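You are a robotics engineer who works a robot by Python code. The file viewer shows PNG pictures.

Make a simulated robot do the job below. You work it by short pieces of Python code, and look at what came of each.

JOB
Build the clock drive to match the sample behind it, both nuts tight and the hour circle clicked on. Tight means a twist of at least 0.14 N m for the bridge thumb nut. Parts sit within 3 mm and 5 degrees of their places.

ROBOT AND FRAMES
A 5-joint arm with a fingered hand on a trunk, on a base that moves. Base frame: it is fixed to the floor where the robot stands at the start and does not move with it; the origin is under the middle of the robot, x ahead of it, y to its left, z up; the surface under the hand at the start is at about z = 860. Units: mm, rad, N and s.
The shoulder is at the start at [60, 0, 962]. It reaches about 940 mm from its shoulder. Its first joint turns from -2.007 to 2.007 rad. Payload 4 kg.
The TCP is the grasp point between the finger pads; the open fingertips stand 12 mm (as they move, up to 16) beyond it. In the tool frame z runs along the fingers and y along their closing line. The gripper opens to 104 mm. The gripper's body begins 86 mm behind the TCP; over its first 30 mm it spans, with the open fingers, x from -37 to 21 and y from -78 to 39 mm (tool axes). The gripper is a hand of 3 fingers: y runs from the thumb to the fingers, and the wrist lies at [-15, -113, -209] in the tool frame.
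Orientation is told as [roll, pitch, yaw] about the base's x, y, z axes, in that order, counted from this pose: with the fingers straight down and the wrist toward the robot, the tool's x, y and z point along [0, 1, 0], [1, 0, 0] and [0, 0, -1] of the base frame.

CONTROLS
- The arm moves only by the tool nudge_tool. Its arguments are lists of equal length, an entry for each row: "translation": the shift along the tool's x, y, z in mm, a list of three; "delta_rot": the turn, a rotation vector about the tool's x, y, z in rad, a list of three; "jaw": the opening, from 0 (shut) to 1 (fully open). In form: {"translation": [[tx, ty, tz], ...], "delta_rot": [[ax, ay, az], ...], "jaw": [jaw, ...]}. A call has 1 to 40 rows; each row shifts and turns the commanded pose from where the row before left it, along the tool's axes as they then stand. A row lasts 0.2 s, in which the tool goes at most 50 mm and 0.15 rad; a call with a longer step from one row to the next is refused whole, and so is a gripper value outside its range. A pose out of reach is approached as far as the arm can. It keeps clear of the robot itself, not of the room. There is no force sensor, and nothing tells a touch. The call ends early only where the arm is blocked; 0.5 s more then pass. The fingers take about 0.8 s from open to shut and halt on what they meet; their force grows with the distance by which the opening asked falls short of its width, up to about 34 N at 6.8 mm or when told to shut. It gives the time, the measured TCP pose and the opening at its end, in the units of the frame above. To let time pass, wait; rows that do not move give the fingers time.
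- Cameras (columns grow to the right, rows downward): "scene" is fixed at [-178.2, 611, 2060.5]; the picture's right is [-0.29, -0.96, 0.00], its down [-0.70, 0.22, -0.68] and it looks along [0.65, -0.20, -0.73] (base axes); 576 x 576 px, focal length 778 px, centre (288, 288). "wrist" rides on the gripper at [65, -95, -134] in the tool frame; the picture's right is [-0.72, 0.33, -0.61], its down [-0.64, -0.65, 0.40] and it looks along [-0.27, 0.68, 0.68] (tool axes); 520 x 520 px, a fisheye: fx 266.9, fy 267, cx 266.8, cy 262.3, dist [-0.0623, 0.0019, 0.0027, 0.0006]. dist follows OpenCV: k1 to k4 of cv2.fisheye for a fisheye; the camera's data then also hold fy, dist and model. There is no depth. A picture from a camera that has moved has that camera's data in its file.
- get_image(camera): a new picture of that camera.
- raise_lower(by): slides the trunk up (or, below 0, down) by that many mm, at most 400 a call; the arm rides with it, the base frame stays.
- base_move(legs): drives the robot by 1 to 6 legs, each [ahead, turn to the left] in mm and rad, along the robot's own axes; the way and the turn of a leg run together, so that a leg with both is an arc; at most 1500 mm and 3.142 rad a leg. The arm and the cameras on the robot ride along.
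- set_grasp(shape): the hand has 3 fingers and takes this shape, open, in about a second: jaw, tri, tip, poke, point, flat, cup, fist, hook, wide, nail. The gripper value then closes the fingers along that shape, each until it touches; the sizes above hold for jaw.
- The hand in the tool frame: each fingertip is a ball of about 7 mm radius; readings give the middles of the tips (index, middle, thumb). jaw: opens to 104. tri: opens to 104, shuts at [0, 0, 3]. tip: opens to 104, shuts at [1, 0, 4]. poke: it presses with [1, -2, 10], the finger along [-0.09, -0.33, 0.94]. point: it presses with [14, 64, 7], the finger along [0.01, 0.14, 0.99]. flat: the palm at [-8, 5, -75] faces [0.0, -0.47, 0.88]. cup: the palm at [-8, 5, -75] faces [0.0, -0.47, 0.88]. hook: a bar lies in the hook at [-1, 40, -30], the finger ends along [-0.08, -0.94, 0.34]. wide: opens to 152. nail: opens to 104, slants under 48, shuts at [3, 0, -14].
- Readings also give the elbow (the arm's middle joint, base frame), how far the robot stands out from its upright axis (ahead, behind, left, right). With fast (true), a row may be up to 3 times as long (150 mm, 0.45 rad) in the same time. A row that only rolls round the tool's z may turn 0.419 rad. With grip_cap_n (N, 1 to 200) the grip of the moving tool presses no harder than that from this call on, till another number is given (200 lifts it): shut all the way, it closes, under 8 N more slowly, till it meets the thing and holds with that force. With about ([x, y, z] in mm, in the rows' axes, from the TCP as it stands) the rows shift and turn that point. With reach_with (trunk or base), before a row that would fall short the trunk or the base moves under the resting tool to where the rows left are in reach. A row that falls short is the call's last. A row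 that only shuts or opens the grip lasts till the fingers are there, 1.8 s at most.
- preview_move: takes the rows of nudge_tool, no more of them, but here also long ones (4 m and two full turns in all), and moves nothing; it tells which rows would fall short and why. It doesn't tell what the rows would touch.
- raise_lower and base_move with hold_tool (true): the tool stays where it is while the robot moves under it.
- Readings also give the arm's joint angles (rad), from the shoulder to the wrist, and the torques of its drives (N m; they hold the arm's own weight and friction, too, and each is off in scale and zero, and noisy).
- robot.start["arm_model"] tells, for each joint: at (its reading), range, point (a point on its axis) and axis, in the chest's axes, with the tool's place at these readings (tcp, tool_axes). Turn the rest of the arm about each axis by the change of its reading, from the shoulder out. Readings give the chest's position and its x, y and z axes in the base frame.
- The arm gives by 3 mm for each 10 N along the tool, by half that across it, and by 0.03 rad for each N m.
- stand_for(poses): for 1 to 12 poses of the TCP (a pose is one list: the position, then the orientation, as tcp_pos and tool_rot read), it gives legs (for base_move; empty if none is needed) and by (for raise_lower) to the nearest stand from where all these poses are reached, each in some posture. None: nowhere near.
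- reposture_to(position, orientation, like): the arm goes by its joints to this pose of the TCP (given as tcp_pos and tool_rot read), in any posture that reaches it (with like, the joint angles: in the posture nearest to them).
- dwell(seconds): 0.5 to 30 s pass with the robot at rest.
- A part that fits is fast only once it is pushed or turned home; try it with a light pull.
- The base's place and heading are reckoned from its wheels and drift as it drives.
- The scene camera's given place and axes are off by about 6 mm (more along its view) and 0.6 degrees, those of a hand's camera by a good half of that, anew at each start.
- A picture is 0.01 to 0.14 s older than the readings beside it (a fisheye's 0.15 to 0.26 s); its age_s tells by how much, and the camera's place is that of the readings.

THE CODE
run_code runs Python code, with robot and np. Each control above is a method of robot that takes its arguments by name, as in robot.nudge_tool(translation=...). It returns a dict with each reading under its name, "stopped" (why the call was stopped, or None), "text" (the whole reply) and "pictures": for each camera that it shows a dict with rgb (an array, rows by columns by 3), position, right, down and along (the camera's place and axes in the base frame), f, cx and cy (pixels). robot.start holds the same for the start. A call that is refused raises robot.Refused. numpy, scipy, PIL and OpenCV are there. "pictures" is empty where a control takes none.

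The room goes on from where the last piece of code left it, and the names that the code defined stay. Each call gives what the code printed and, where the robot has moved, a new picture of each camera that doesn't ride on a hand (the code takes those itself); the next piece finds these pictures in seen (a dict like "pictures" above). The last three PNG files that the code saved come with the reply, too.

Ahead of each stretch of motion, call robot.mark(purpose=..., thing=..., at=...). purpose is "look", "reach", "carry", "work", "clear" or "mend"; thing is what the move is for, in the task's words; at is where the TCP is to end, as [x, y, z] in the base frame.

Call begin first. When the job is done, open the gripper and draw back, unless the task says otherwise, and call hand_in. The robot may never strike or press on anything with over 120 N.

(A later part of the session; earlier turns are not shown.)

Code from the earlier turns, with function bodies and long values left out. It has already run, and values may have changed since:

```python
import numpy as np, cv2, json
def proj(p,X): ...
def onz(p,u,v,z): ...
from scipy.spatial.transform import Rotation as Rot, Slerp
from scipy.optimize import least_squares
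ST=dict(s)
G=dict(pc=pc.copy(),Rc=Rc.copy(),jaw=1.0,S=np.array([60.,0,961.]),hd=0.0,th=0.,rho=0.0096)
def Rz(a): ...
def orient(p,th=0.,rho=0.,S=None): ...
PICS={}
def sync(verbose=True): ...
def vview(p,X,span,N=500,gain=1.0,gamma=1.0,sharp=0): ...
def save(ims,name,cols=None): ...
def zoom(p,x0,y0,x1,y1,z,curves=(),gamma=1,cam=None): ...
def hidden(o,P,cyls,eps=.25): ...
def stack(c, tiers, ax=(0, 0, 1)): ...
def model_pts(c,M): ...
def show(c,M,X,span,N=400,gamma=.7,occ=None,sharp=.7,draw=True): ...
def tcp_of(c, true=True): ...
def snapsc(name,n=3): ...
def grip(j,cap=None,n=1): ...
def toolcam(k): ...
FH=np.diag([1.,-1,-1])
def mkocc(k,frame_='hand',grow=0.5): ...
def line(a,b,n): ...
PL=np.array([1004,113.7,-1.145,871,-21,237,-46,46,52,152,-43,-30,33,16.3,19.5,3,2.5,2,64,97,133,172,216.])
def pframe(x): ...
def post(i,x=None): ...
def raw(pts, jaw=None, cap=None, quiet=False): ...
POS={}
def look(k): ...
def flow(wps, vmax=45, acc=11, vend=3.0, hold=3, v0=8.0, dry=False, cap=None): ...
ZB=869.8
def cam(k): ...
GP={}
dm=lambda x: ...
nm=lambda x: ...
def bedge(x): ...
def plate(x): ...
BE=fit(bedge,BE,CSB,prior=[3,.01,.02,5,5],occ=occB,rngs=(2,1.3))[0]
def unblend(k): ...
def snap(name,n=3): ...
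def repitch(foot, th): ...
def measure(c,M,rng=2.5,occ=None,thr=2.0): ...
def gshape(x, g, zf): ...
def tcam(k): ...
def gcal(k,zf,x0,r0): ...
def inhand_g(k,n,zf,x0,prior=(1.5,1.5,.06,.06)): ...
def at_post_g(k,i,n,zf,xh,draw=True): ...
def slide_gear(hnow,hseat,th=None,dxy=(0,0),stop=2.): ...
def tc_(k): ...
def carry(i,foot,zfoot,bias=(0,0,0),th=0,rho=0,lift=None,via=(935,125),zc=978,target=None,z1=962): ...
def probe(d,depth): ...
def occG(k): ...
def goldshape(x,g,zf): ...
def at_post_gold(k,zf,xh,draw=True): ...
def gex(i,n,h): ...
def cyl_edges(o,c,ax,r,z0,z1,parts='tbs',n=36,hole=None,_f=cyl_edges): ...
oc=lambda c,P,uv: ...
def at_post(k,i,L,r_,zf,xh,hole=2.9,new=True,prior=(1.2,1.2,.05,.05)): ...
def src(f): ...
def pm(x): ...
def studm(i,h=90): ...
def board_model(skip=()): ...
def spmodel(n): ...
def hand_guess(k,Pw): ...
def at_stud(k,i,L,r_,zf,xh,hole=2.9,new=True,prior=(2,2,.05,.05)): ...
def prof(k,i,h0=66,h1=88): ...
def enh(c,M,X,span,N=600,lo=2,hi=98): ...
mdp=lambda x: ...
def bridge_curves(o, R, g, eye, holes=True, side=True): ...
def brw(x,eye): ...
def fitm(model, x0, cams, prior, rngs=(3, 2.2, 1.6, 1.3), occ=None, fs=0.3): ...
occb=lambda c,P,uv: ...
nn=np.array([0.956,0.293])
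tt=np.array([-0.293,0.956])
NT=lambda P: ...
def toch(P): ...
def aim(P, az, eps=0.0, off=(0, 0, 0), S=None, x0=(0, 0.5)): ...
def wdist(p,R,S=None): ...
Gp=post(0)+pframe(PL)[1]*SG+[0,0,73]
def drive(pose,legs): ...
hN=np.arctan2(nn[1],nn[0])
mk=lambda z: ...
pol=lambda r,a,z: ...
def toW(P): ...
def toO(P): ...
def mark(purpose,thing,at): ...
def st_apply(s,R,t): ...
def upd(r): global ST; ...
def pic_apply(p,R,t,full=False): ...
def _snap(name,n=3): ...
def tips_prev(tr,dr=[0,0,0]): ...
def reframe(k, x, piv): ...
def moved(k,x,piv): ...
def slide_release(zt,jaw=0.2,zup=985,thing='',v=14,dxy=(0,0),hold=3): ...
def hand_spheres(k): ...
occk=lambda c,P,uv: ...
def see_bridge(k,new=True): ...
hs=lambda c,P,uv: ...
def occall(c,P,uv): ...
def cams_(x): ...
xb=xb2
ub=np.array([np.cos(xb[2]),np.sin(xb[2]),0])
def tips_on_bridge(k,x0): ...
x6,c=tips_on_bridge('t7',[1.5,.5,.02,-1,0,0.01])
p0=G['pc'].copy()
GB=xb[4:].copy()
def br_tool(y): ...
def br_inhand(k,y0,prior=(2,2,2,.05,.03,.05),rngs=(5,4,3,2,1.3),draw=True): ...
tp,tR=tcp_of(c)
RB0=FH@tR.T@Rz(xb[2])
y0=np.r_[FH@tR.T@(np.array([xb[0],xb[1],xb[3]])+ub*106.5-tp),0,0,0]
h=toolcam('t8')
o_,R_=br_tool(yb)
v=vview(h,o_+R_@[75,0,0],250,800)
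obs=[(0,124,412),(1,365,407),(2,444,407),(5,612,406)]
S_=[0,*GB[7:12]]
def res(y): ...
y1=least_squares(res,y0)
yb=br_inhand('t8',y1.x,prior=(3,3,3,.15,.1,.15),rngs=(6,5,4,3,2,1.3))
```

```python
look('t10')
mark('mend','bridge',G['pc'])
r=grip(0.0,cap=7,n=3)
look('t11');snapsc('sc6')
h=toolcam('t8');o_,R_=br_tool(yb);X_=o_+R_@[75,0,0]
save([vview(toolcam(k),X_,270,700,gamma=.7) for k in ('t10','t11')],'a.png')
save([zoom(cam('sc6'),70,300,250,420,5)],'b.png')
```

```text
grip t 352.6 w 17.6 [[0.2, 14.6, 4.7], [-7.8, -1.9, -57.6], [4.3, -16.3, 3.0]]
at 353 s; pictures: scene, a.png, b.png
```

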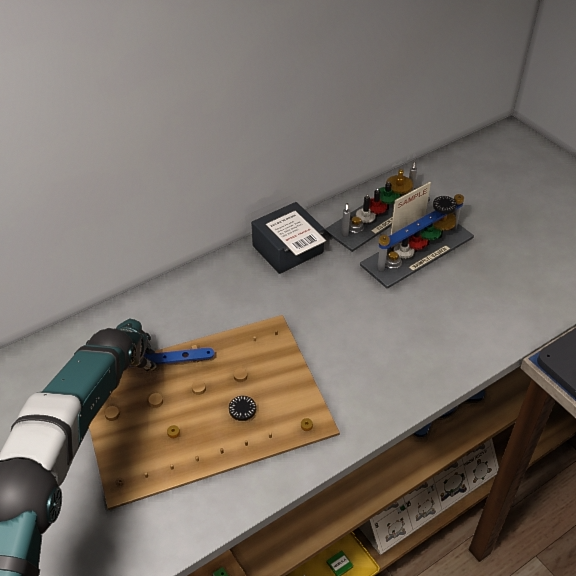

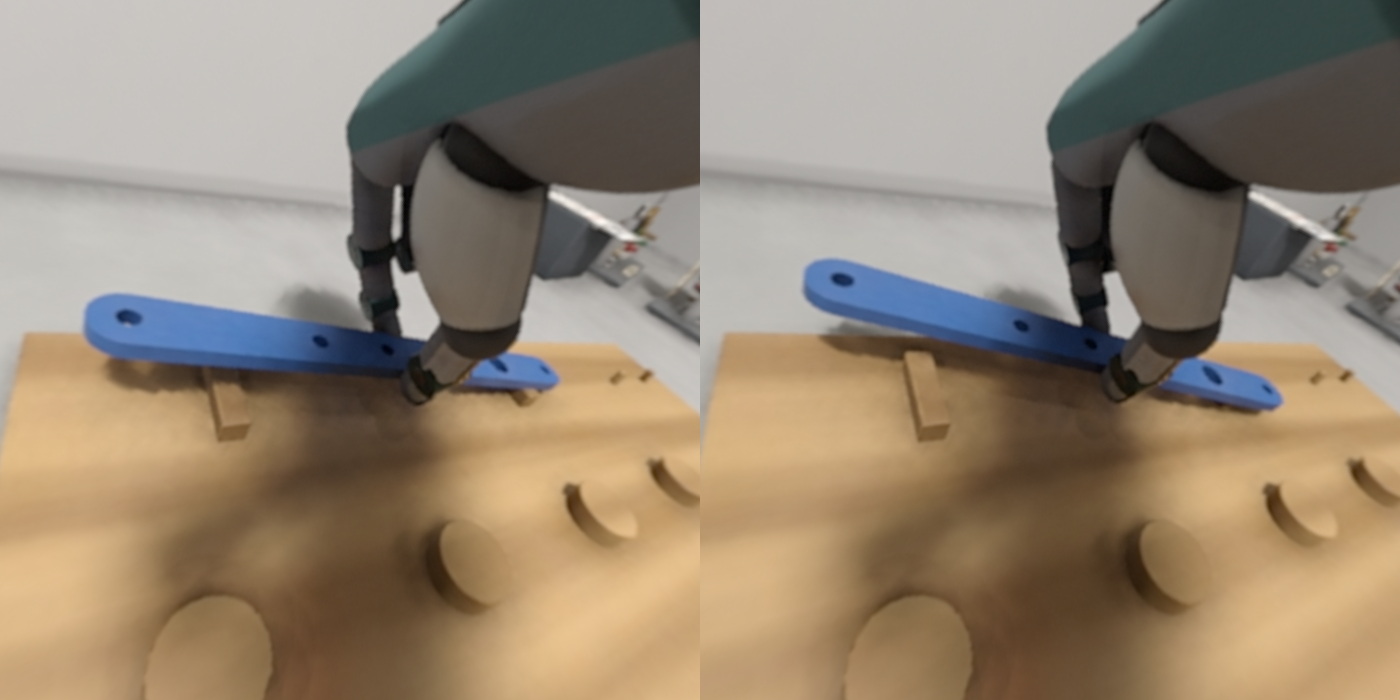

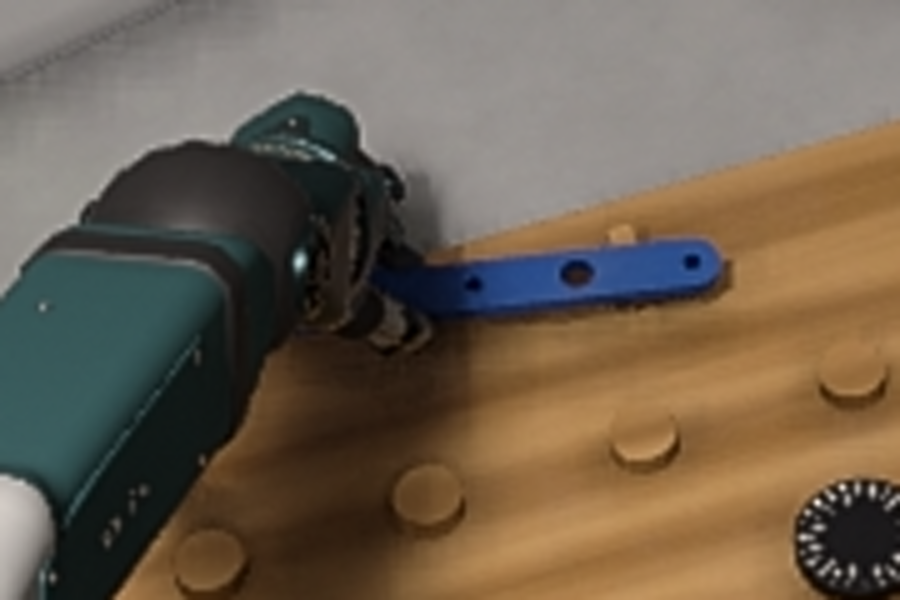

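```python
ims=[]
for i in range(8):
    r=upd(robot.dwell(seconds=0.5));print(ST['time_s'],ST['fingertips'][0],ST['fingertips'][2],ST['gripper_width'])
    snap('u%d'%i,1);ims.append(vview(toolcam('u%d'%i),X_,270,450,gamma=.7))
save(ims,'a.png',4)
```

```text
353.1 [0.1, 16.3, 3.8] [2.7, -16.7, 3.3] 17.3
353.6 [0.1, 16.3, 3.8] [2.4, -16.3, 3.6] 17.2
354.1 [0.1, 16.3, 3.8] [2.4, -16.3, 3.6] 17.2
354.6 [0.1, 16.3, 3.8] [0.3, -17.3, 2.2] 19.0
355.2 [0.1, 16.3, 3.8] [-0.5, -16.7, 1.8] 19.5
355.7 [-0.4, 15.0, 4.4] [-0.5, -16.7, 1.8] 19.5
356.2 [0.4, 14.5, 3.6] [-1.2, -17.0, 2.1] 20.6
356.7 [0.4, 14.5, 3.6] [0.3, -17.4, 2.8] 19.3
at 357 s; pictures: scene, a.png
```

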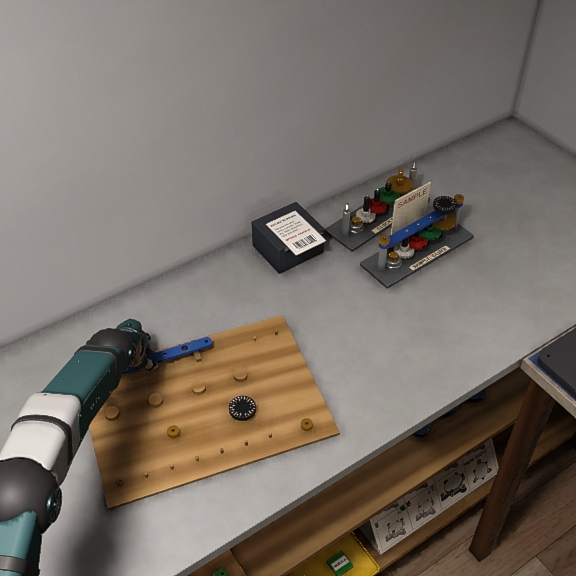

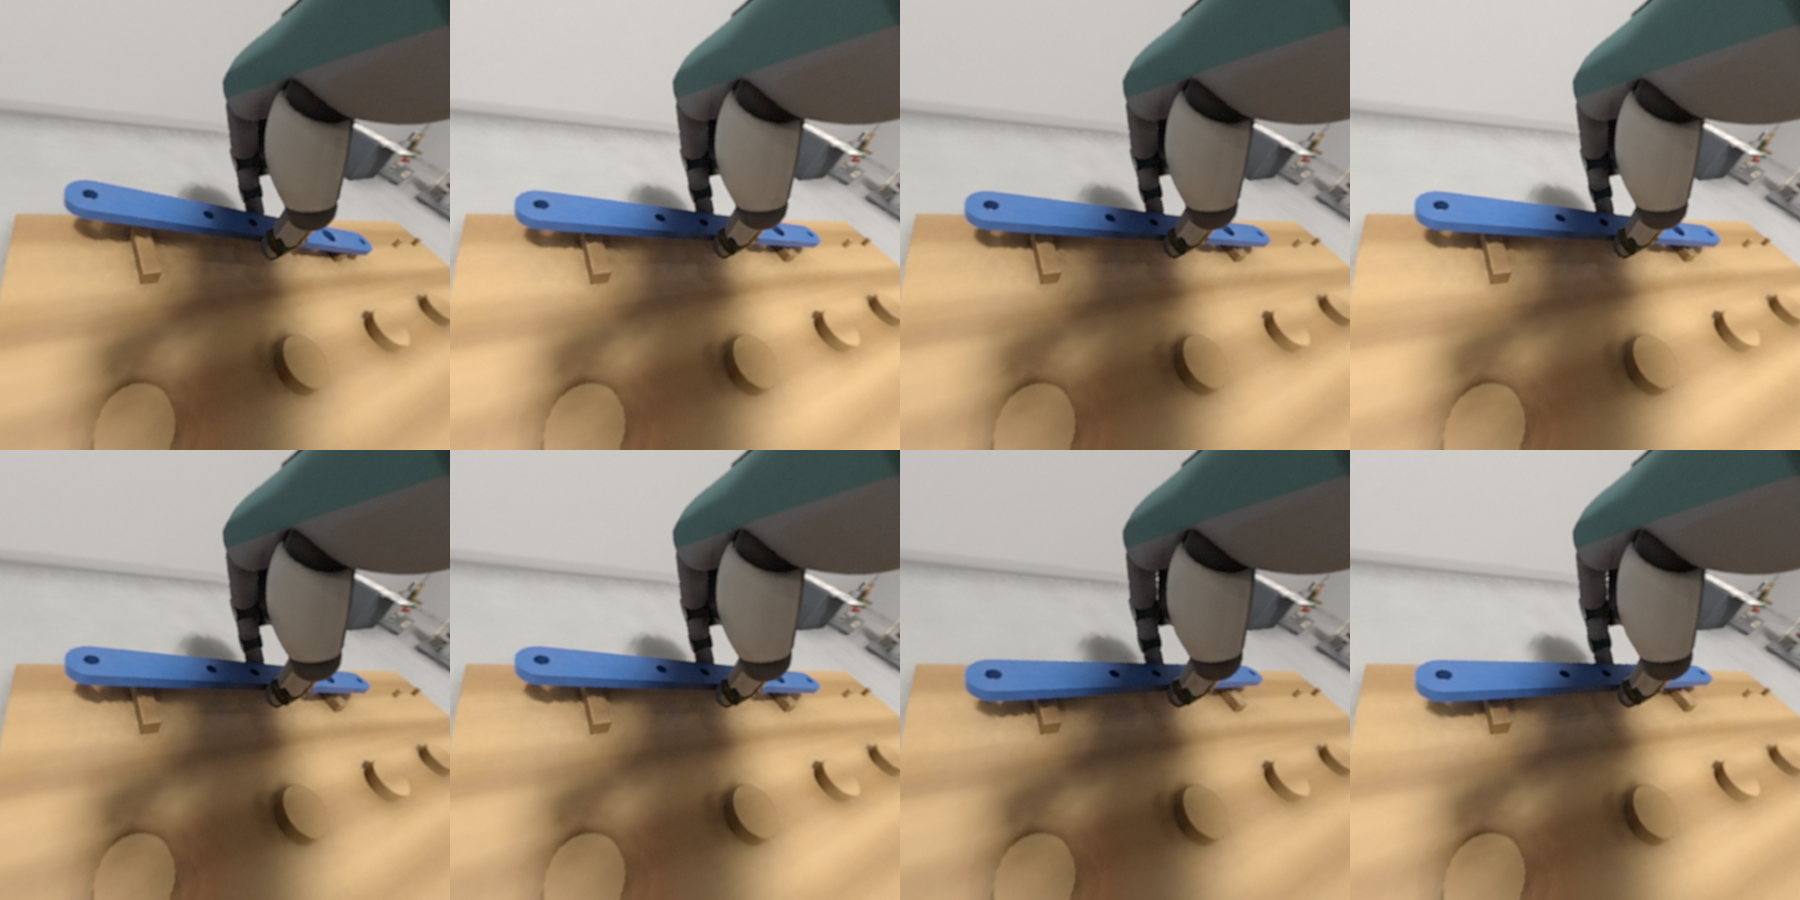

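```python
def br_search(k,y0,draw=True):
    best=None;h=toolcam(k);occ=mkocc(k,'hand',2)
    for dy in (-.06,-.03,0,.03,.06):
      for dz in (-.1,-.05,0,.05,.1):
        y=y0+np.r_[0,0,0,0,dy,dz];M=bridge_curves(*br_tool(y),GB,h['position']);ms=measure(h,M,3,occ);uv=proj(h,np.vstack(M))
        s=(ms[2]*np.exp(-.5*(np.linalg.norm(ms[0]-uv,axis=1)/1.5)**2)).sum()
        if best is None or s>best[0]: best=(s,y)
    return br_inhand(k,best[1],prior=(2,2,2,.06,.06,.06),rngs=(5,4,3,2,1.5,1.3),draw=draw)
ya=y0+[0,0,0,0,-.04,0]
for k in ('u2','u4','u6','u7'): y_=br_search(k,ya,False)
r=upd(robot.dwell(seconds=2.0));print(ST['fingertips'])
look('u8');yb=br_search('u8',y_)
```

```text
u2 grasp pt [-0.7  -0.48  0.73] rot deg [ 0.18 -2.25 -4.28] sd [0.06 0.12 0.13] [0.3  0.07 0.18] rms 0.30 167 | far end up -2.61 deg, roll 2.87 deg, yaw -90.85
u4 grasp pt [-1.16 -0.22  1.3 ] rot deg [ 2.47 -1.87 -1.5 ] sd [0.06 0.12 0.14] [0.28 0.07 0.17] rms 0.29 158 | far end up -2.06 deg, roll -0.29 deg, yaw -89.30
u6 grasp pt [-1.41  0.13  1.47] rot deg [ 1.01 -2.01  3.72] sd [0.06 0.14 0.16] [0.38 0.07 0.23] rms 0.35 146 | far end up -2.06 deg, roll -0.95 deg, yaw -83.94
u7 grasp pt [-1.44  0.18  1.51] rot deg [ 0.93 -2.06  3.96] sd [0.06 0.12 0.14] [0.32 0.07 0.19] rms 0.32 142 | far end up -2.10 deg, roll -0.97 deg, yaw -83.69
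[[0.6, 15.0, 4.4], [-7.8, -1.9, -57.6], [0.2, -16.1, 2.0]]
u8 grasp pt [-1.2   0.04  1.29] rot deg [ 0.08 -1.84 -0.21] sd [0.05 0.11 0.12] [0.29 0.06 0.17] rms 0.30 154 | far end up -1.98 deg, roll 1.42 deg, yaw -87.13
at 359 s; pictures: scene, a.png
```

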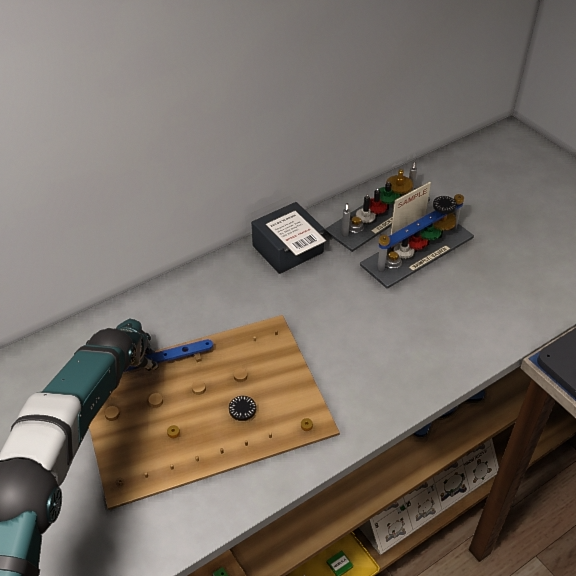

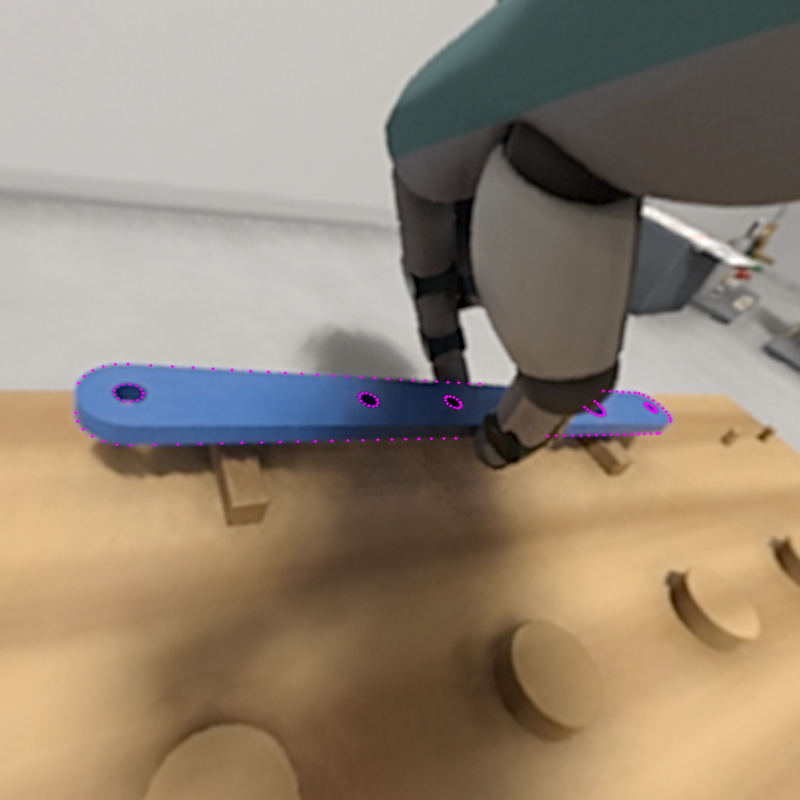

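```python
y_=yb
for i in range(4):
    r=upd(robot.dwell(seconds=0.8));print(ST['time_s'],ST['fingertips'][0],ST['fingertips'][2],ST['gripper_width'])
    snap('w%d'%i,1);y_=br_search('w%d'%i,y_,False)
```

```text
359.5 [0.6, 15.0, 4.4] [0.2, -16.1, 2.0] 19.6
w0 grasp pt [-1.24  0.1   1.31] rot deg [ 0.08 -1.93 -0.18] sd [0.05 0.11 0.12] [0.28 0.06 0.16] rms 0.30 153 | far end up -2.07 deg, roll 1.41 deg, yaw -87.10
360.3 [0.6, 15.0, 4.4] [0.2, -16.1, 2.0] 19.6
w1 grasp pt [-1.21  0.1   1.34] rot deg [ 0.13 -1.93 -0.15] sd [0.05 0.11 0.12] [0.29 0.06 0.17] rms 0.30 156 | far end up -2.07 deg, roll 1.35 deg, yaw -87.09
361.1 [0.6, 15.0, 4.4] [0.2, -16.1, 2.0] 19.6
w2 grasp pt [-1.21  0.04  1.31] rot deg [ 0.19 -1.94 -0.11] sd [0.05 0.11 0.11] [0.3  0.06 0.16] rms 0.29 152 | far end up -2.08 deg, roll 1.28 deg, yaw -87.07
361.9 [0.6, 15.0, 4.4] [0.2, -16.1, 2.0] 19.6
w3 grasp pt [-1.25  0.14  1.38] rot deg [ 0.16 -1.96 -0.08] sd [0.06 0.14 0.14] [0.31 0.08 0.19] rms 0.31 153 | far end up -2.10 deg, roll 1.30 deg, yaw -87.04
at 362 s; pictures: scene
```

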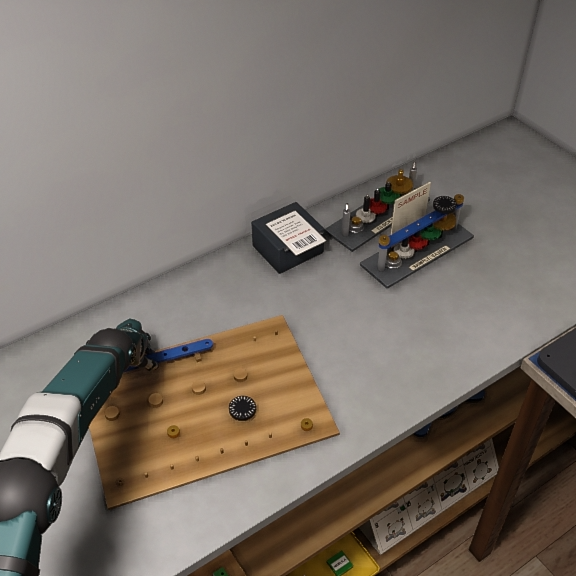

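```python
yb=y_
def br_pose_for(yb,zbot,S=None,dyaw=0.,roll=0.,dxy=(0,0),x0=(0.14,-.6)):
    # TCP pose that puts the held bridge over the posts, its underside (at the middle) zbot over the plate
    o,R=br_tool(yb);Rt=FH@R;mid=FH@(o+R@[GB[11]/2,0,-GB[1]]);P=(post(0)+post(5))/2+[*dxy,zbot]
    def pose(x):
        p=P.copy()
        for i in range(4): Rc=orient(p,x[0],x[1],S);p=P-Rc@mid
        return p,Rc
    def res(x):
        Rw=pose(x)[1]@Rt;return [np.arctan2(Rw[1,0],Rw[0,0])-PL[2]-dyaw,Rw[2,1]-roll]
    x=least_squares(res,x0,xtol=1e-12).x;p,Rc=pose(x);return p,x[0],x[1],np.degrees((Rc@Rt)[2,0]),wdist(p,Rc,S)
S0=np.array([299.26,47.03,1135.1])
for dt in (0,15,30,45): print(dt,br_pose_for(yb,95,S0+np.r_[tt*dt,0]))
cp=np.array(ST['chest position']);B0=np.array([cp[0],cp[1],G['hd']]);print(B0,NT(B0))
turn=hN-np.pi/2-B0[2]
mk=lambda z:[[-z[0],0],[-215,turn],[z[1],0],[175,1.10]]
def res(z):
    e=drive(B0,mk(z));return [e[:2]@nn-120,e[:2]@tt-25]
z=least_squares(res,[60,900]).x;LEGS2=mk(z);print(LEGS2,[NT(drive(B0,LEGS2[:i])).tolist() for i in range(5)])
```

```text
0 (array([1047.17,   17.55,  973.66]), np.float64(0.11933197112079334), np.float64(-0.6000431534972117), np.float64(-2.6185240451661214), np.float64(613.5407370554391))
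15 (array([1047.13,   17.63,  973.64]), np.float64(0.12797526018816596), np.float64(-0.6244450316172873), np.float64(-1.5277540931660516), np.float64(616.673562713595))
30 (array([1047.1 ,   17.72,  973.61]), np.float64(0.13703772227766386), np.float64(-0.6487434215944774), np.float64(-0.4211870229655676), np.float64(619.9797287158393))
45 (array([1047.06,   17.8 ,  973.59]), np.float64(0.1465281893481518), np.float64(-0.6729400523017592), np.float64(0.7016422476808312), np.float64(623.455344229396))
[-29.28 897.93   0.26] [235. 867.]
[[np.float64(-66.93371372642775), 0], [-215, np.float64(-1.5368212559205459)], [np.float64(842.399723488826), 0], [175, 1.1]] [[235.0, 867.0], [168.0, 869.0], [33.0, 1009.0], [33.0, 167.0], [120.0, 25.0]]
at 362 s; pictures: none, as the robot has not moved
```

```python
mark('carry','bridge',Gp)
S=G['S'];p0=G['pc'];hd=np.degrees(G['hd']);j=G['jaw'];thb,rhob=G['th'],G['rho']
flow([[*(p0+[-4,2,25]),thb,rhob,j],[*pol(720,-14,990),thb,rhob,j],[*pol(610,12,1050),thb,rhob,j],[*pol(560,hd+23,1060),thb,rhob,j]],vmax=34,acc=4,v0=4,vend=2,hold=2)
print(ST['fingertips']);look('x1');y_=br_search('x1',yb)
```

```text
t 368.5 tcp [470.85, 1257.93, 1058.9] err [ 0.3 -0.4 -1.1] rot err [-4.  2. -2.] w 19.8 chest z 1135.7 tq [0.82, -16.39, -0.33, -6.45, -0.1, -0.99, -0.03]
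[[0.6, 15.0, 4.4], [-7.8, -1.9, -57.6], [0.2, -16.1, 2.0]]
x1 grasp pt [-1.41 -0.22  1.43] rot deg [ 1.66 -1.19  1.44] sd [0.07 0.14 0.15] [0.35 0.08 0.2 ] rms 0.34 154 | far end up -1.29 deg, roll -0.67 deg, yaw -24.00
at 369 s; pictures: scene, a.png
```

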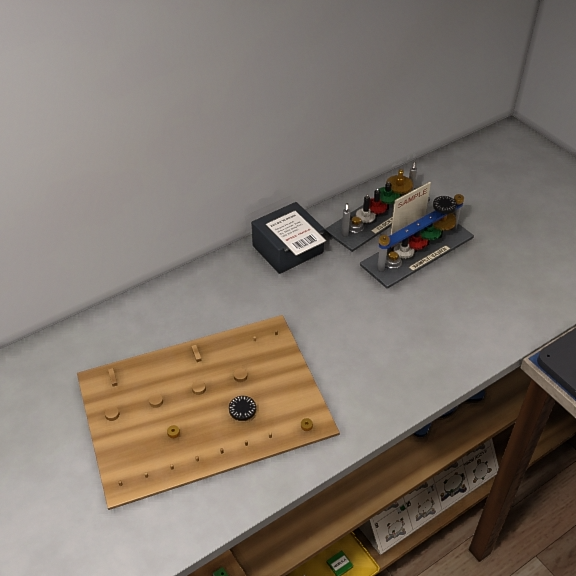

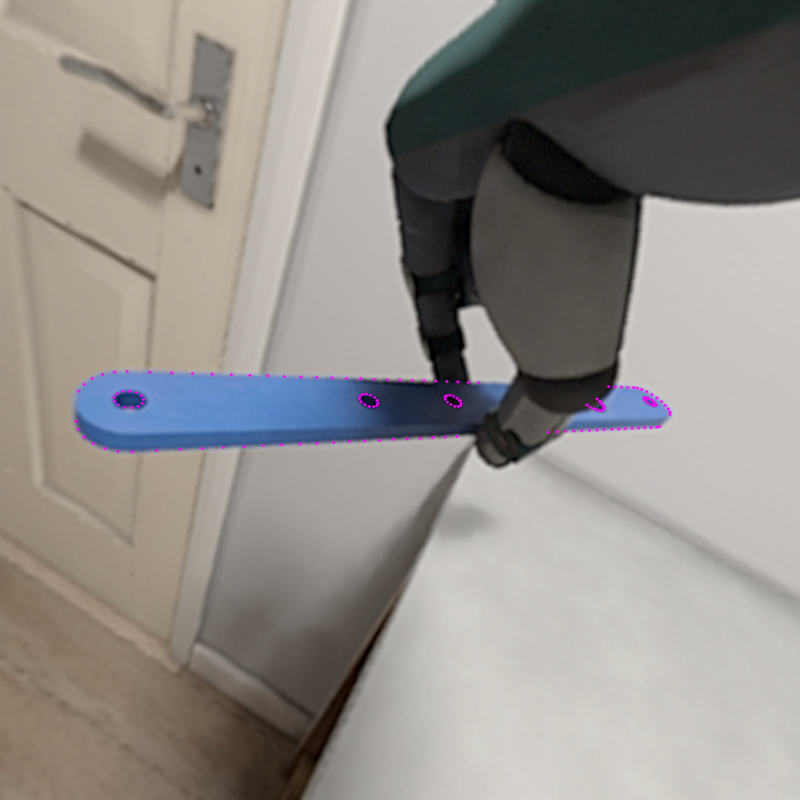

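```python
mark('carry','bridge',Gp)
r=upd(robot.base_move(legs=[[float(a),float(b)] for a,b in LEGS2]));print(r['text'])
print('expected',drive(B0,LEGS2),'reckoned',ST['robot x, y, heading'])
sync()
look('x2');y_=br_search('x2',y_);c=cam('x2')
save([cv2.resize(PICS['x2']['rgb'],(900,900),interpolation=cv2.INTER_CUBIC)],'b.png')
```

```text
time_s: 380.0
tcp_pos: [751.1, 166.6, 1058.5]
tool_rot: [-0.409, -0.045, 0.701]
gripper_width: 19.0
shape: tip
fingertips: [[0.6, 15.0, 4.4], [-7.8, -1.9, -57.6], [0.2, -15.5, 1.5]]
joint angles: [-0.414, 0.267, 0.0, 2.011, 0.0, 0.077, -0.595]
joint torques: [0.37, -16.95, -0.21, -6.1, -0.11, -1.11, 0.01]
elbow: [328.6, 73.0, 1452.8]
trunk travel left (down, up): [-649.0, 341.0]
robot x, y, heading: [146.3, 56.6, -0.176]
stands out: [603.0, 286.0, 326.0, 326.0]
chest position: [145.6, 55.5, 1135.4]
chest axes: [[0.9841, -0.1774, 0.0003], [0.1774, 0.9841, 0.0], [-0.0003, 0.0001, 1.0]]
expected [107.42  59.07  -0.17] reckoned [np.float64(102.24925623453294), np.float64(66.16622048233681), np.float64(-0.18462864869951282)]
sync [ 708.12  170.85 1059.05] S [ 160.49   53.92 1135.42] th,rho 0.1428 -0.5956
x2 grasp pt [-1.6  -1.27  0.77] rot deg [ 1.28 -0.55  0.76] sd [0.08 0.16 0.19] [0.39 0.09 0.23] rms 0.34 151 | far end up -0.75 deg, roll -0.07 deg, yaw -50.40
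at 380 s; pictures: scene, a.png, b.png
```

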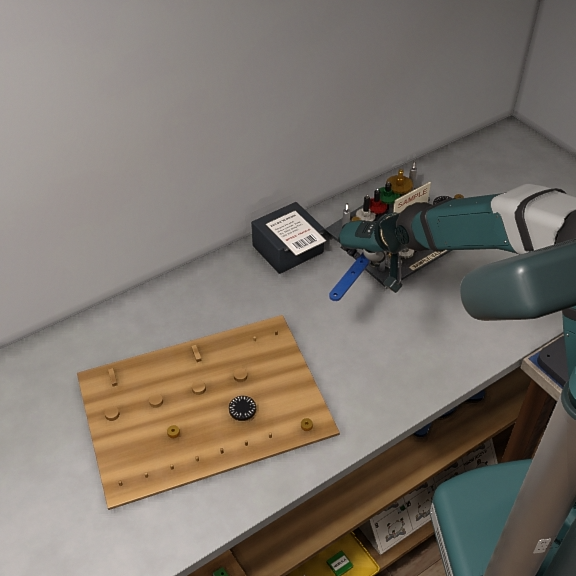

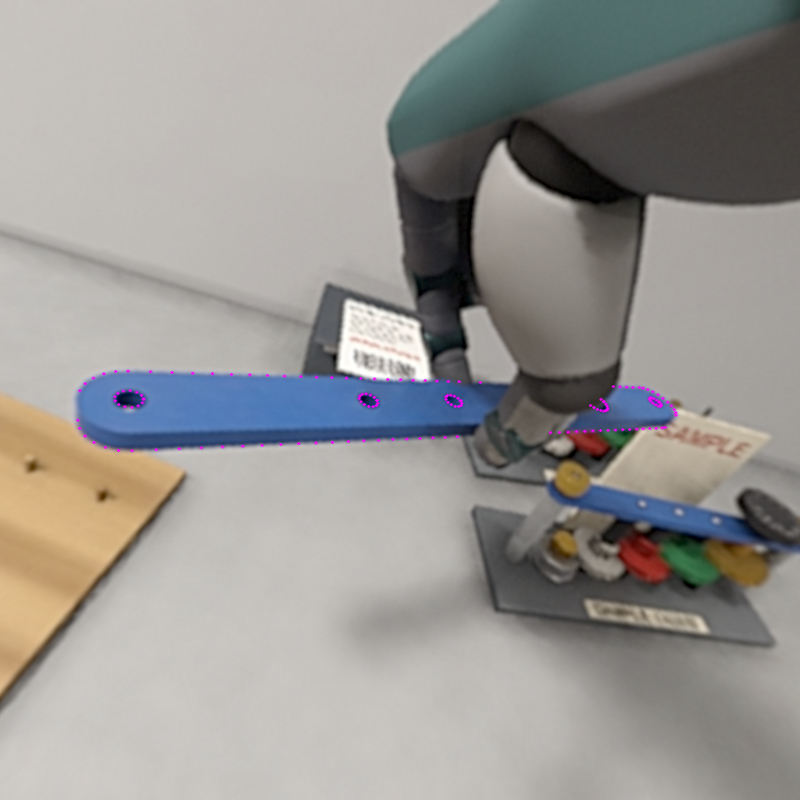

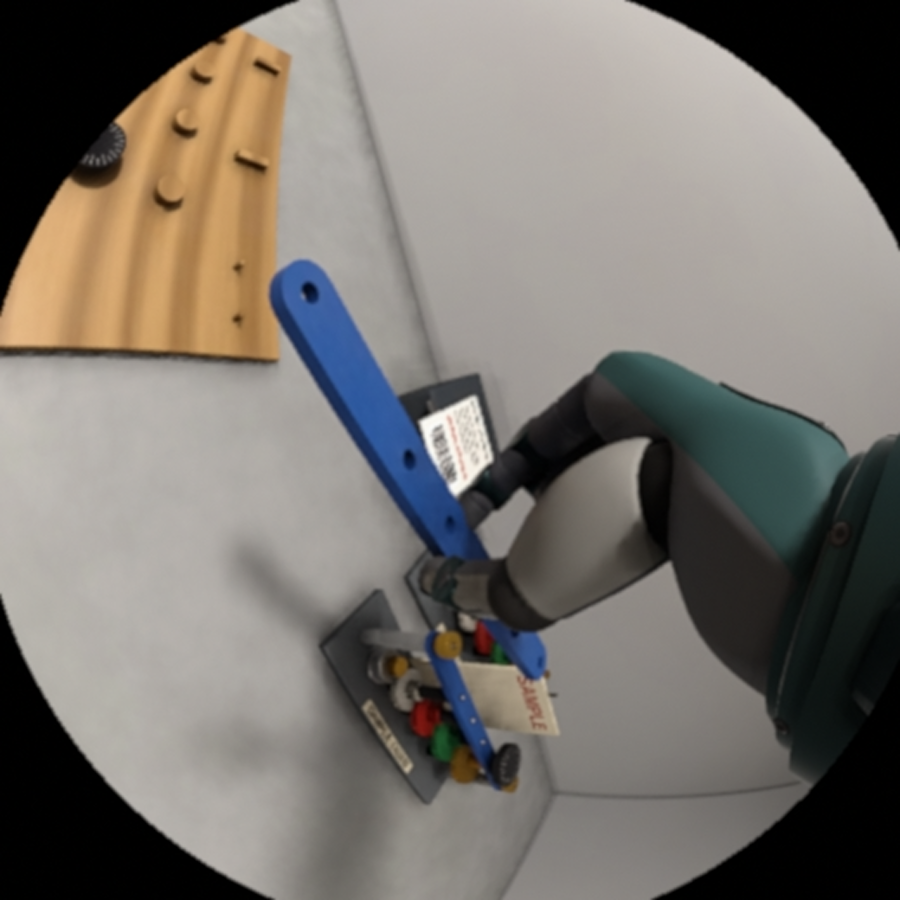

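```python
c=cam('x2');s_=520/900
ub_=np.array([np.cos(BE[2]),np.sin(BE[2])]);vb_=np.array([-ub_[1],ub_[0]])
o,u,v=pframe(PL);sc=cam('sc2')
# the sample's plate corners from older pictures
v1=cam('v2');v3=cam('v3')
Bw=[BE[:2]+ub_*BE[3],BE[:2]+ub_*BE[3]+vb_*BE[4],POS['p1'],POS['p2'],(o+u*PL[4]+v*PL[6])[:2],onz(v1,(921-650)*.8,409*.8,873.8)[:2],onz(v1,(943-650)*.8,372*.8,873.8)[:2]]
px=[(278,359,ZB),(290,56,ZB),(236,268,ZB+3),(236,319,ZB+3),(406,578,PL[3]),(322,645,PL[3]),(380,591,PL[3])]
A=np.array([onz(c,a*s_-.2,b*s_-.2,z)[:2] for a,b,z in px]);Bw=np.array(Bw);print(np.c_[A,Bw,Bw-A].round(1))
piv=G['pc'].copy()
x=least_squares(lambda x:((A-piv[:2])@Rz(x[2])[:2,:2].T+piv[:2]+x[:2]-Bw).ravel(),[0,0,0],loss='soft_l1');print(x.x,x.fun.round(1));x=x.x
```

```text
[[783.6 305.6 816.9 316.   33.4  10.4]
 [767.1 717.1 791.9 730.6  24.8  13.5]
 [737.3 375.9 768.9 387.5  31.6  11.6]
 [739.4 331.7 771.3 342.7  31.9  11. ]
 [909.9 102.9 951.8 113.8  42.   10.9]
 [786.3  75.4 830.5  89.8  44.2  14.4]
 [868.4 100.6 912.3 107.5  43.9   7. ]]
[39.71  9.84  0.03] [ 2.4  1.5 -0.8 -2.2  2.2 -1.   3.1 -0.3 -0.4  4.7 -1.8 -2.3 -2.2  7.5]
at 380 s; pictures: none, as the robot has not moved
```

```python
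look('x3');print(np.abs(PICS['x3']['f32']-PICS['x2']['f32']).mean())
Z=np.array([p[2] for p in px]);UV=np.array([(a*s_-.2,b*s_-.2) for a,b,z in px])
def res(x):
    c=moved('x2',x,piv);return np.r_[(proj(c,np.c_[Bw,Z])-UV).ravel(),x[3]/2,x[4:]/.004]
r_=least_squares(res,np.r_[x,0,0,0],loss='soft_l1');print(r_.x,r_.fun.round(1))
o3=np.array([BE[0],BE[1],ZB]);u3=np.r_[ub_,0];v3_=np.r_[vb_,0]
def occbr(c,P,uv):
    h=hs(c,P,uv);tp,tR=tcp_of(c);o_,R_=br_tool(y_);o_=tp+tR@FH@o_;R_=tR@FH@R_
    return h|hidden(c['position'],P,[(o_+R_@[-14,0,-3],R_[:,0],13.5,0,245)])
M=bedge(BE)+dm(GP['dial'])+[line(o3+u3*40,o3+u3*(BE[3]-10),40)]
x6,sd,rms,n=fitm(lambda x,eye:M,r_.x,lambda x:[moved('x3',x,piv)],[2,2,.006,1.,.002,.002],occ=occbr,rngs=(4,3,2,1.3));print(x6,sd,rms,n)
c=moved('x3',x6,piv)
save([zoom(c,0,0,400,520,2,curves=model_pts(c,M+plate(PL)+brw(xb,c['position'])[:2]))],'a.png')
```

```text
4.4438715
[34.47  8.56  0.02  2.78 -0.   -0.  ] [-0.6  0.4  0.4  0.4 -0.2 -0.6 -0.8 -0.6  0.1  0.5  1.  -4.5  1.4  1.9  1.4 -0.4 -0.7]
[35.18  9.21  0.02 -0.86  0.    0.  ] [0.52 0.13 0.   0.51 0.   0.  ] 0.17873542870594752 101
at 380 s; pictures: a.png
```

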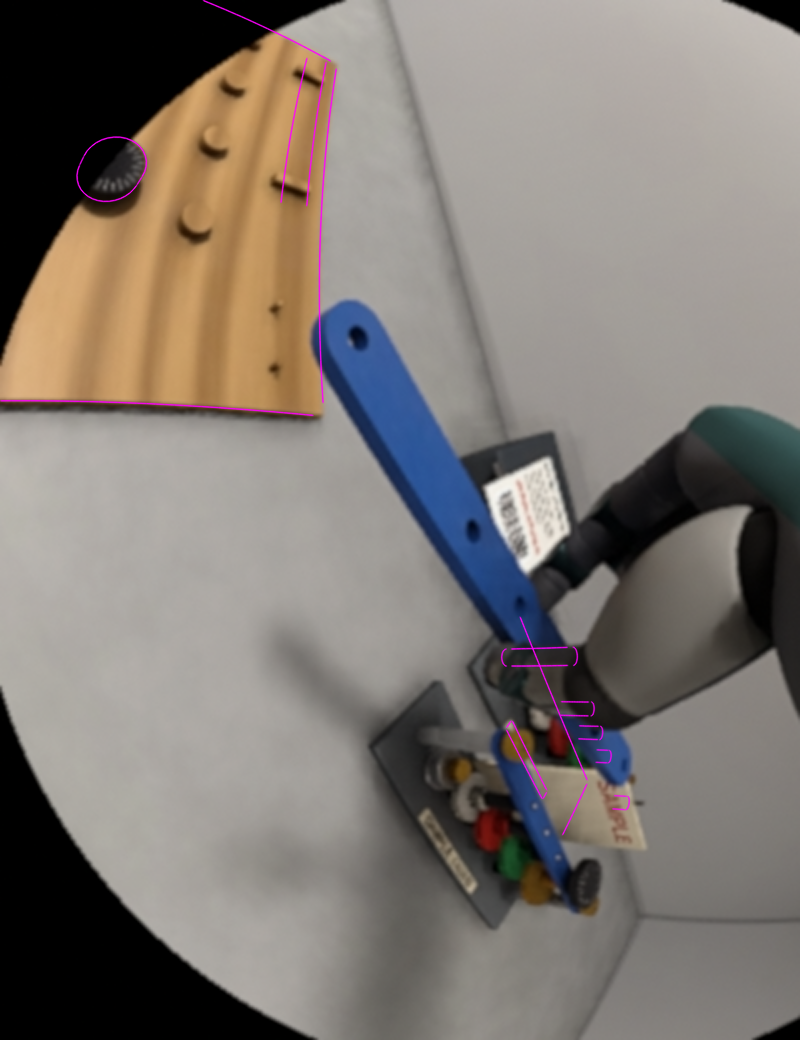

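```python
reframe('x3',x6[:3],piv)
y_=br_search('x3',y_,False)
for dt in (0,15,30,45): print(dt,br_pose_for(y_,95,S0+np.r_[tt*dt,0]))
cp=np.array(ST['chest position']);B0=np.array([cp[0],cp[1],G['hd']]);print(B0,NT(B0),B0[2]-hN)
def res(z,dt):
    e=drive(B0,[z]);s=e[:2]+60*np.array([np.cos(e[2]),np.sin(e[2])]);return [s@nn-298,s@tt-(-42.8+dt)]
for dt in (10,20,30):
    z=least_squares(res,[110,.4],args=(dt,)).x;e=drive(B0,[z]);print(dt,z,NT(e),e[2]-hN)
    cor=[]
    for f in np.linspace(0,1,6):
        e=drive(B0,[z*f]);cor.append(NT(e[:2]+Rz(e[2])[:2,:2]@[110,-210])[1])
    rel=Rz(-B0[2])@(G['pc']-[*B0[:2],0]);print('  corner t',cor,'tcp',[(drive(B0,[z*f])[:2]+(Rz(drive(B0,[z*f])[2])@rel)[:2]).round().tolist() for f in (0,.5,1)])
```

```text
shoulder [ 198.24   51.68 1135.42] n,t [205.  -9.] base [np.float64(139.75429396303332), np.float64(62.7118666531577), np.float64(-0.16368747710155043)] drift 0.7054555972393424
x3 grasp pt [-1.66 -1.19  0.79] rot deg [ 1.23 -0.56  0.73] sd [0.09 0.18 0.2 ] [0.4  0.1  0.24] rms 0.34 152 | far end up -0.76 deg, roll -0.01 deg, yaw -49.21
0 (array([1045.65,   17.73,  973.96]), np.float64(0.14205226154463058), np.float64(-0.5929743965601187), np.float64(-0.8760299742780497), np.float64(607.4913566012125))
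15 (array([1045.61,   17.82,  973.91]), np.float64(0.15110172151525358), np.float64(-0.6179276453623171), np.float64(0.2663244773596058), np.float64(610.5719780820306))
30 (array([1045.56,   17.91,  973.87]), np.float64(0.16059731669147578), np.float64(-0.6427947445532632), np.float64(1.425439966688648), np.float64(613.8240227169462))
45 (array([1045.52,   18.01,  973.82]), np.float64(0.1705496861348794), np.float64(-0.6675790836985742), np.float64(2.6018388653078817), np.float64(617.2436882303319))
[139.07  61.6   -0.17] [151.  18.] -0.4634342720779634
10 [95.9   0.19] [240. -16.] -0.2759564048311605
  corner t [np.float64(-219.0), np.float64(-227.0), np.float64(-234.0), np.float64(-240.0), np.float64(-245.0), np.float64(-248.0)] tcp [[743.0, 180.0], [777.0, 230.0], [806.0, 284.0]]
20 [93.25  0.28] [239. -12.] -0.1878781350646003
  corner t [np.float64(-219.0), np.float64(-226.0), np.float64(-232.0), np.float64(-236.0), np.float64(-238.0), np.float64(-238.0)] tcp [[743.0, 180.0], [768.0, 257.0], [781.0, 337.0]]
30 [91.35  0.37] [238.  -7.] -0.09710177984546312
  corner t [np.float64(-219.0), np.float64(-225.0), np.float64(-230.0), np.float64(-231.0), np.float64(-230.0), np.float64(-227.0)] tcp [[743.0, 180.0], [757.0, 285.0], [752.0, 390.0]]
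at 380 s; pictures: none, as the robot has not moved
```

```python
z=least_squares(res,[95,.2],args=(14,)).x;print(z)
mark('carry','bridge',Gp)
r=upd(robot.base_move(legs=[z.tolist()]));print(r['text'])
sync();print(NT(G['S']))
look('x4');look('x4');y_=br_search('x4',y_,False);piv=G['pc'].copy()
M=bedge(BE)+dm(GP['dial'])+nm(GP['nut1'])+[line(o3+u3*40,o3+u3*(BE[3]-10),40)]+stack(post(0),[(8.03,0,69.2,'tbs')])
x6,sd,rms,n=fitm(lambda x,eye:M,np.zeros(6),lambda x:[moved('x4',x,piv)],[8,8,.01,1.,.002,.002],occ=occbr,rngs=(8,6,4,3,2,1.3));print(x6,sd,rms,n)
c=moved('x4',x6,piv)
save([zoom(c,0,0,400,520,2,curves=model_pts(c,M+plate(PL)))],'a.png')
```

```text
[94.75  0.22]
time_s: 381.4
tcp_pos: [803.2, 291.5, 1057.6]
tool_rot: [-0.409, -0.044, 0.926]
gripper_width: 19.0
shape: tip
fingertips: [[0.6, 15.0, 4.4], [-7.8, -1.9, -57.6], [0.2, -15.5, 1.5]]
joint angles: [-0.414, 0.269, 0.0, 2.011, 0.0, 0.075, -0.595]
joint torques: [0.58, -16.66, -0.29, -6.44, -0.1, -1.02, -0.01]
elbow: [409.3, 102.7, 1451.7]
trunk travel left (down, up): [-649.0, 341.0]
robot x, y, heading: [236.6, 48.7, 0.048]
stands out: [604.0, 286.0, 326.0, 326.0]
chest position: [238.7, 47.2, 1135.5]
chest axes: [[0.999, 0.0456, -0.0006], [-0.0456, 0.999, -0.0003], [0.0006, 0.0003, 1.0]]
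sync [ 794.56  305.07 1058.52] S [ 292.16   57.92 1135.46] th,rho 0.1427 -0.5958
[296. -30.]
x4 grasp pt [-1.64 -1.24  0.95] rot deg [ 1.77 -0.67  1.06] sd [0.07 0.15 0.17] [0.32 0.08 0.21] rms 0.33 152 | far end up -0.87 deg, roll -0.65 deg, yaw -36.30
[-0.96 -1.59 -0.    1.28 -0.   -0.  ] [0.28 0.13 0.   0.25 0.   0.  ] 0.20557012006745096 180
at 381 s; pictures: scene, a.png
```

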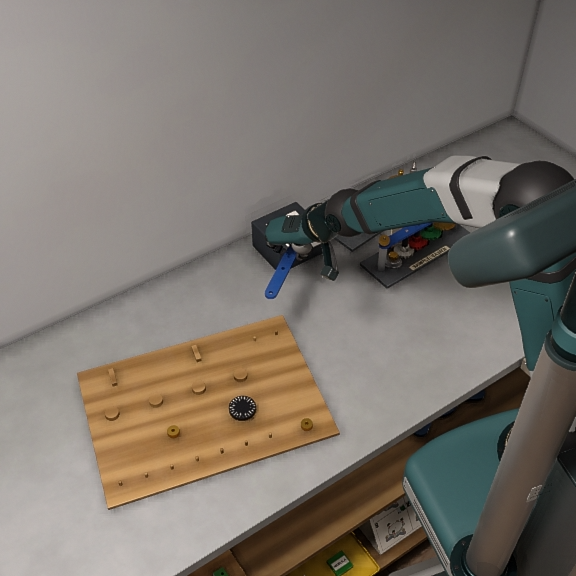

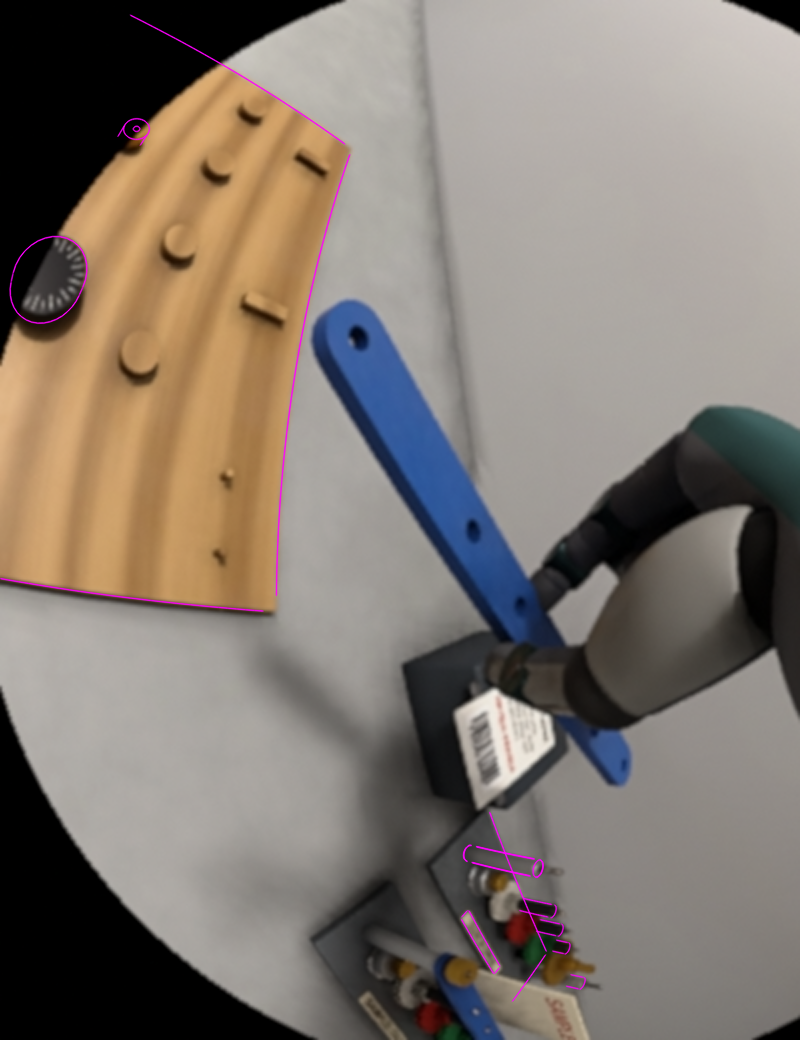

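```python
reframe('x4',x6[:3],piv)
p,thb,rhob,pit,wd=br_pose_for(y_,97);print(p,thb,rhob,pit,wd)
mark('carry','bridge',p-[0,0,27]);j=G['jaw']
flow([[950,165,1030,(G['th']+thb)/2,(G['rho']+rhob)/2,j],[*(p+[-6,14,26]),thb,rhob,j],[*(p+[0,1.5,8]),thb,rhob,j],[*p,thb,rhob,j]],vmax=30,acc=3.5,v0=4,vend=2,hold=4)
def occ_br(y):
    def occ(c,P,uv):
        h=mkocc(c['key'],'world',2)(c,P,uv);tp,tR=tcp_of(c);o_,R_=br_tool(y);o_=tp+tR@FH@o_;R_=tR@FH@R_
        e=R_.T@(c['position']-o_);Q=(P-o_)@R_;d=e-Q
        lo=np.array([-11.5,-11.7,-GB[1]-1]);hi=np.array([GB[11]+11.5,11.7,1]);t0=(lo-Q)/d;t1=(hi-Q)/d
        h|=np.maximum(np.minimum(t0,t1).max(1),0)<np.maximum(t0,t1).min(1)
        o=c['position'];a,b=np.array([929.,43]),np.array([964.,-54]);n=np.array([(b-a)[1],-(b-a)[0]]);d=P-o
        t=((a-o[:2])@n)/(d[:,:2]@n);Q=o+d*t[:,None];s_=(Q[:,:2]-a)@(b-a)/((b-a)@(b-a))
        return h|((t>0)&(t<1)&(s_>-.05)&(s_<1.05)&(Q[:,2]<1016))
    return occ
look('y1');y_=br_search('y1',y_,False);piv=G['pc'].copy()
M=plate(PL)
x6,sd,rms,n=fitm(lambda x,eye:M,np.zeros(6),lambda x:[moved('y1',x,piv)],[4,4,.006,2.,.003,.003],occ=occ_br(y_),rngs=(7,5,4,3,2,1.3));print(x6,sd,rms,n)
c=moved('y1',x6,piv)
save([show(c,M,post(0)+pframe(PL)[1]*70+[0,0,55],250,1000,occ=occ_br(y_))],'a.png')
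```

```text
shoulder [ 290.49   57.79 1135.46] n,t [295. -30.] base [np.float64(228.46342023087684), np.float64(55.96856863099816), np.float64(0.05741832580688705)] drift 0.5396303188137735
[1045.63   17.72  975.77] 0.16042045734253896 -0.6094664510853619 0.09325701936077035 613.0580476785728
t 386.5 tcp [1043.65, 18.54, 976.1] err [-2.   0.8  0.3] rot err [-1. -3.  1.] w 19.0 chest z 1135.5 tq [0.69, -25.51, -0.22, -7.08, -0.13, -1.02, -0.03]
y1 grasp pt [-1.57 -1.08  1.08] rot deg [ 1.76 -0.49  1.11] sd [0.09 0.17 0.2 ] [0.38 0.1  0.25] rms 0.38 148 | far end up 0.27 deg, roll -0.01 deg, yaw -65.17
[ 1.86 -2.06 -0.   -1.11  0.   -0.01] [0.3  0.17 0.   0.3  0.   0.  ] 0.3510958223232027 289
at 387 s; pictures: scene, a.png
```

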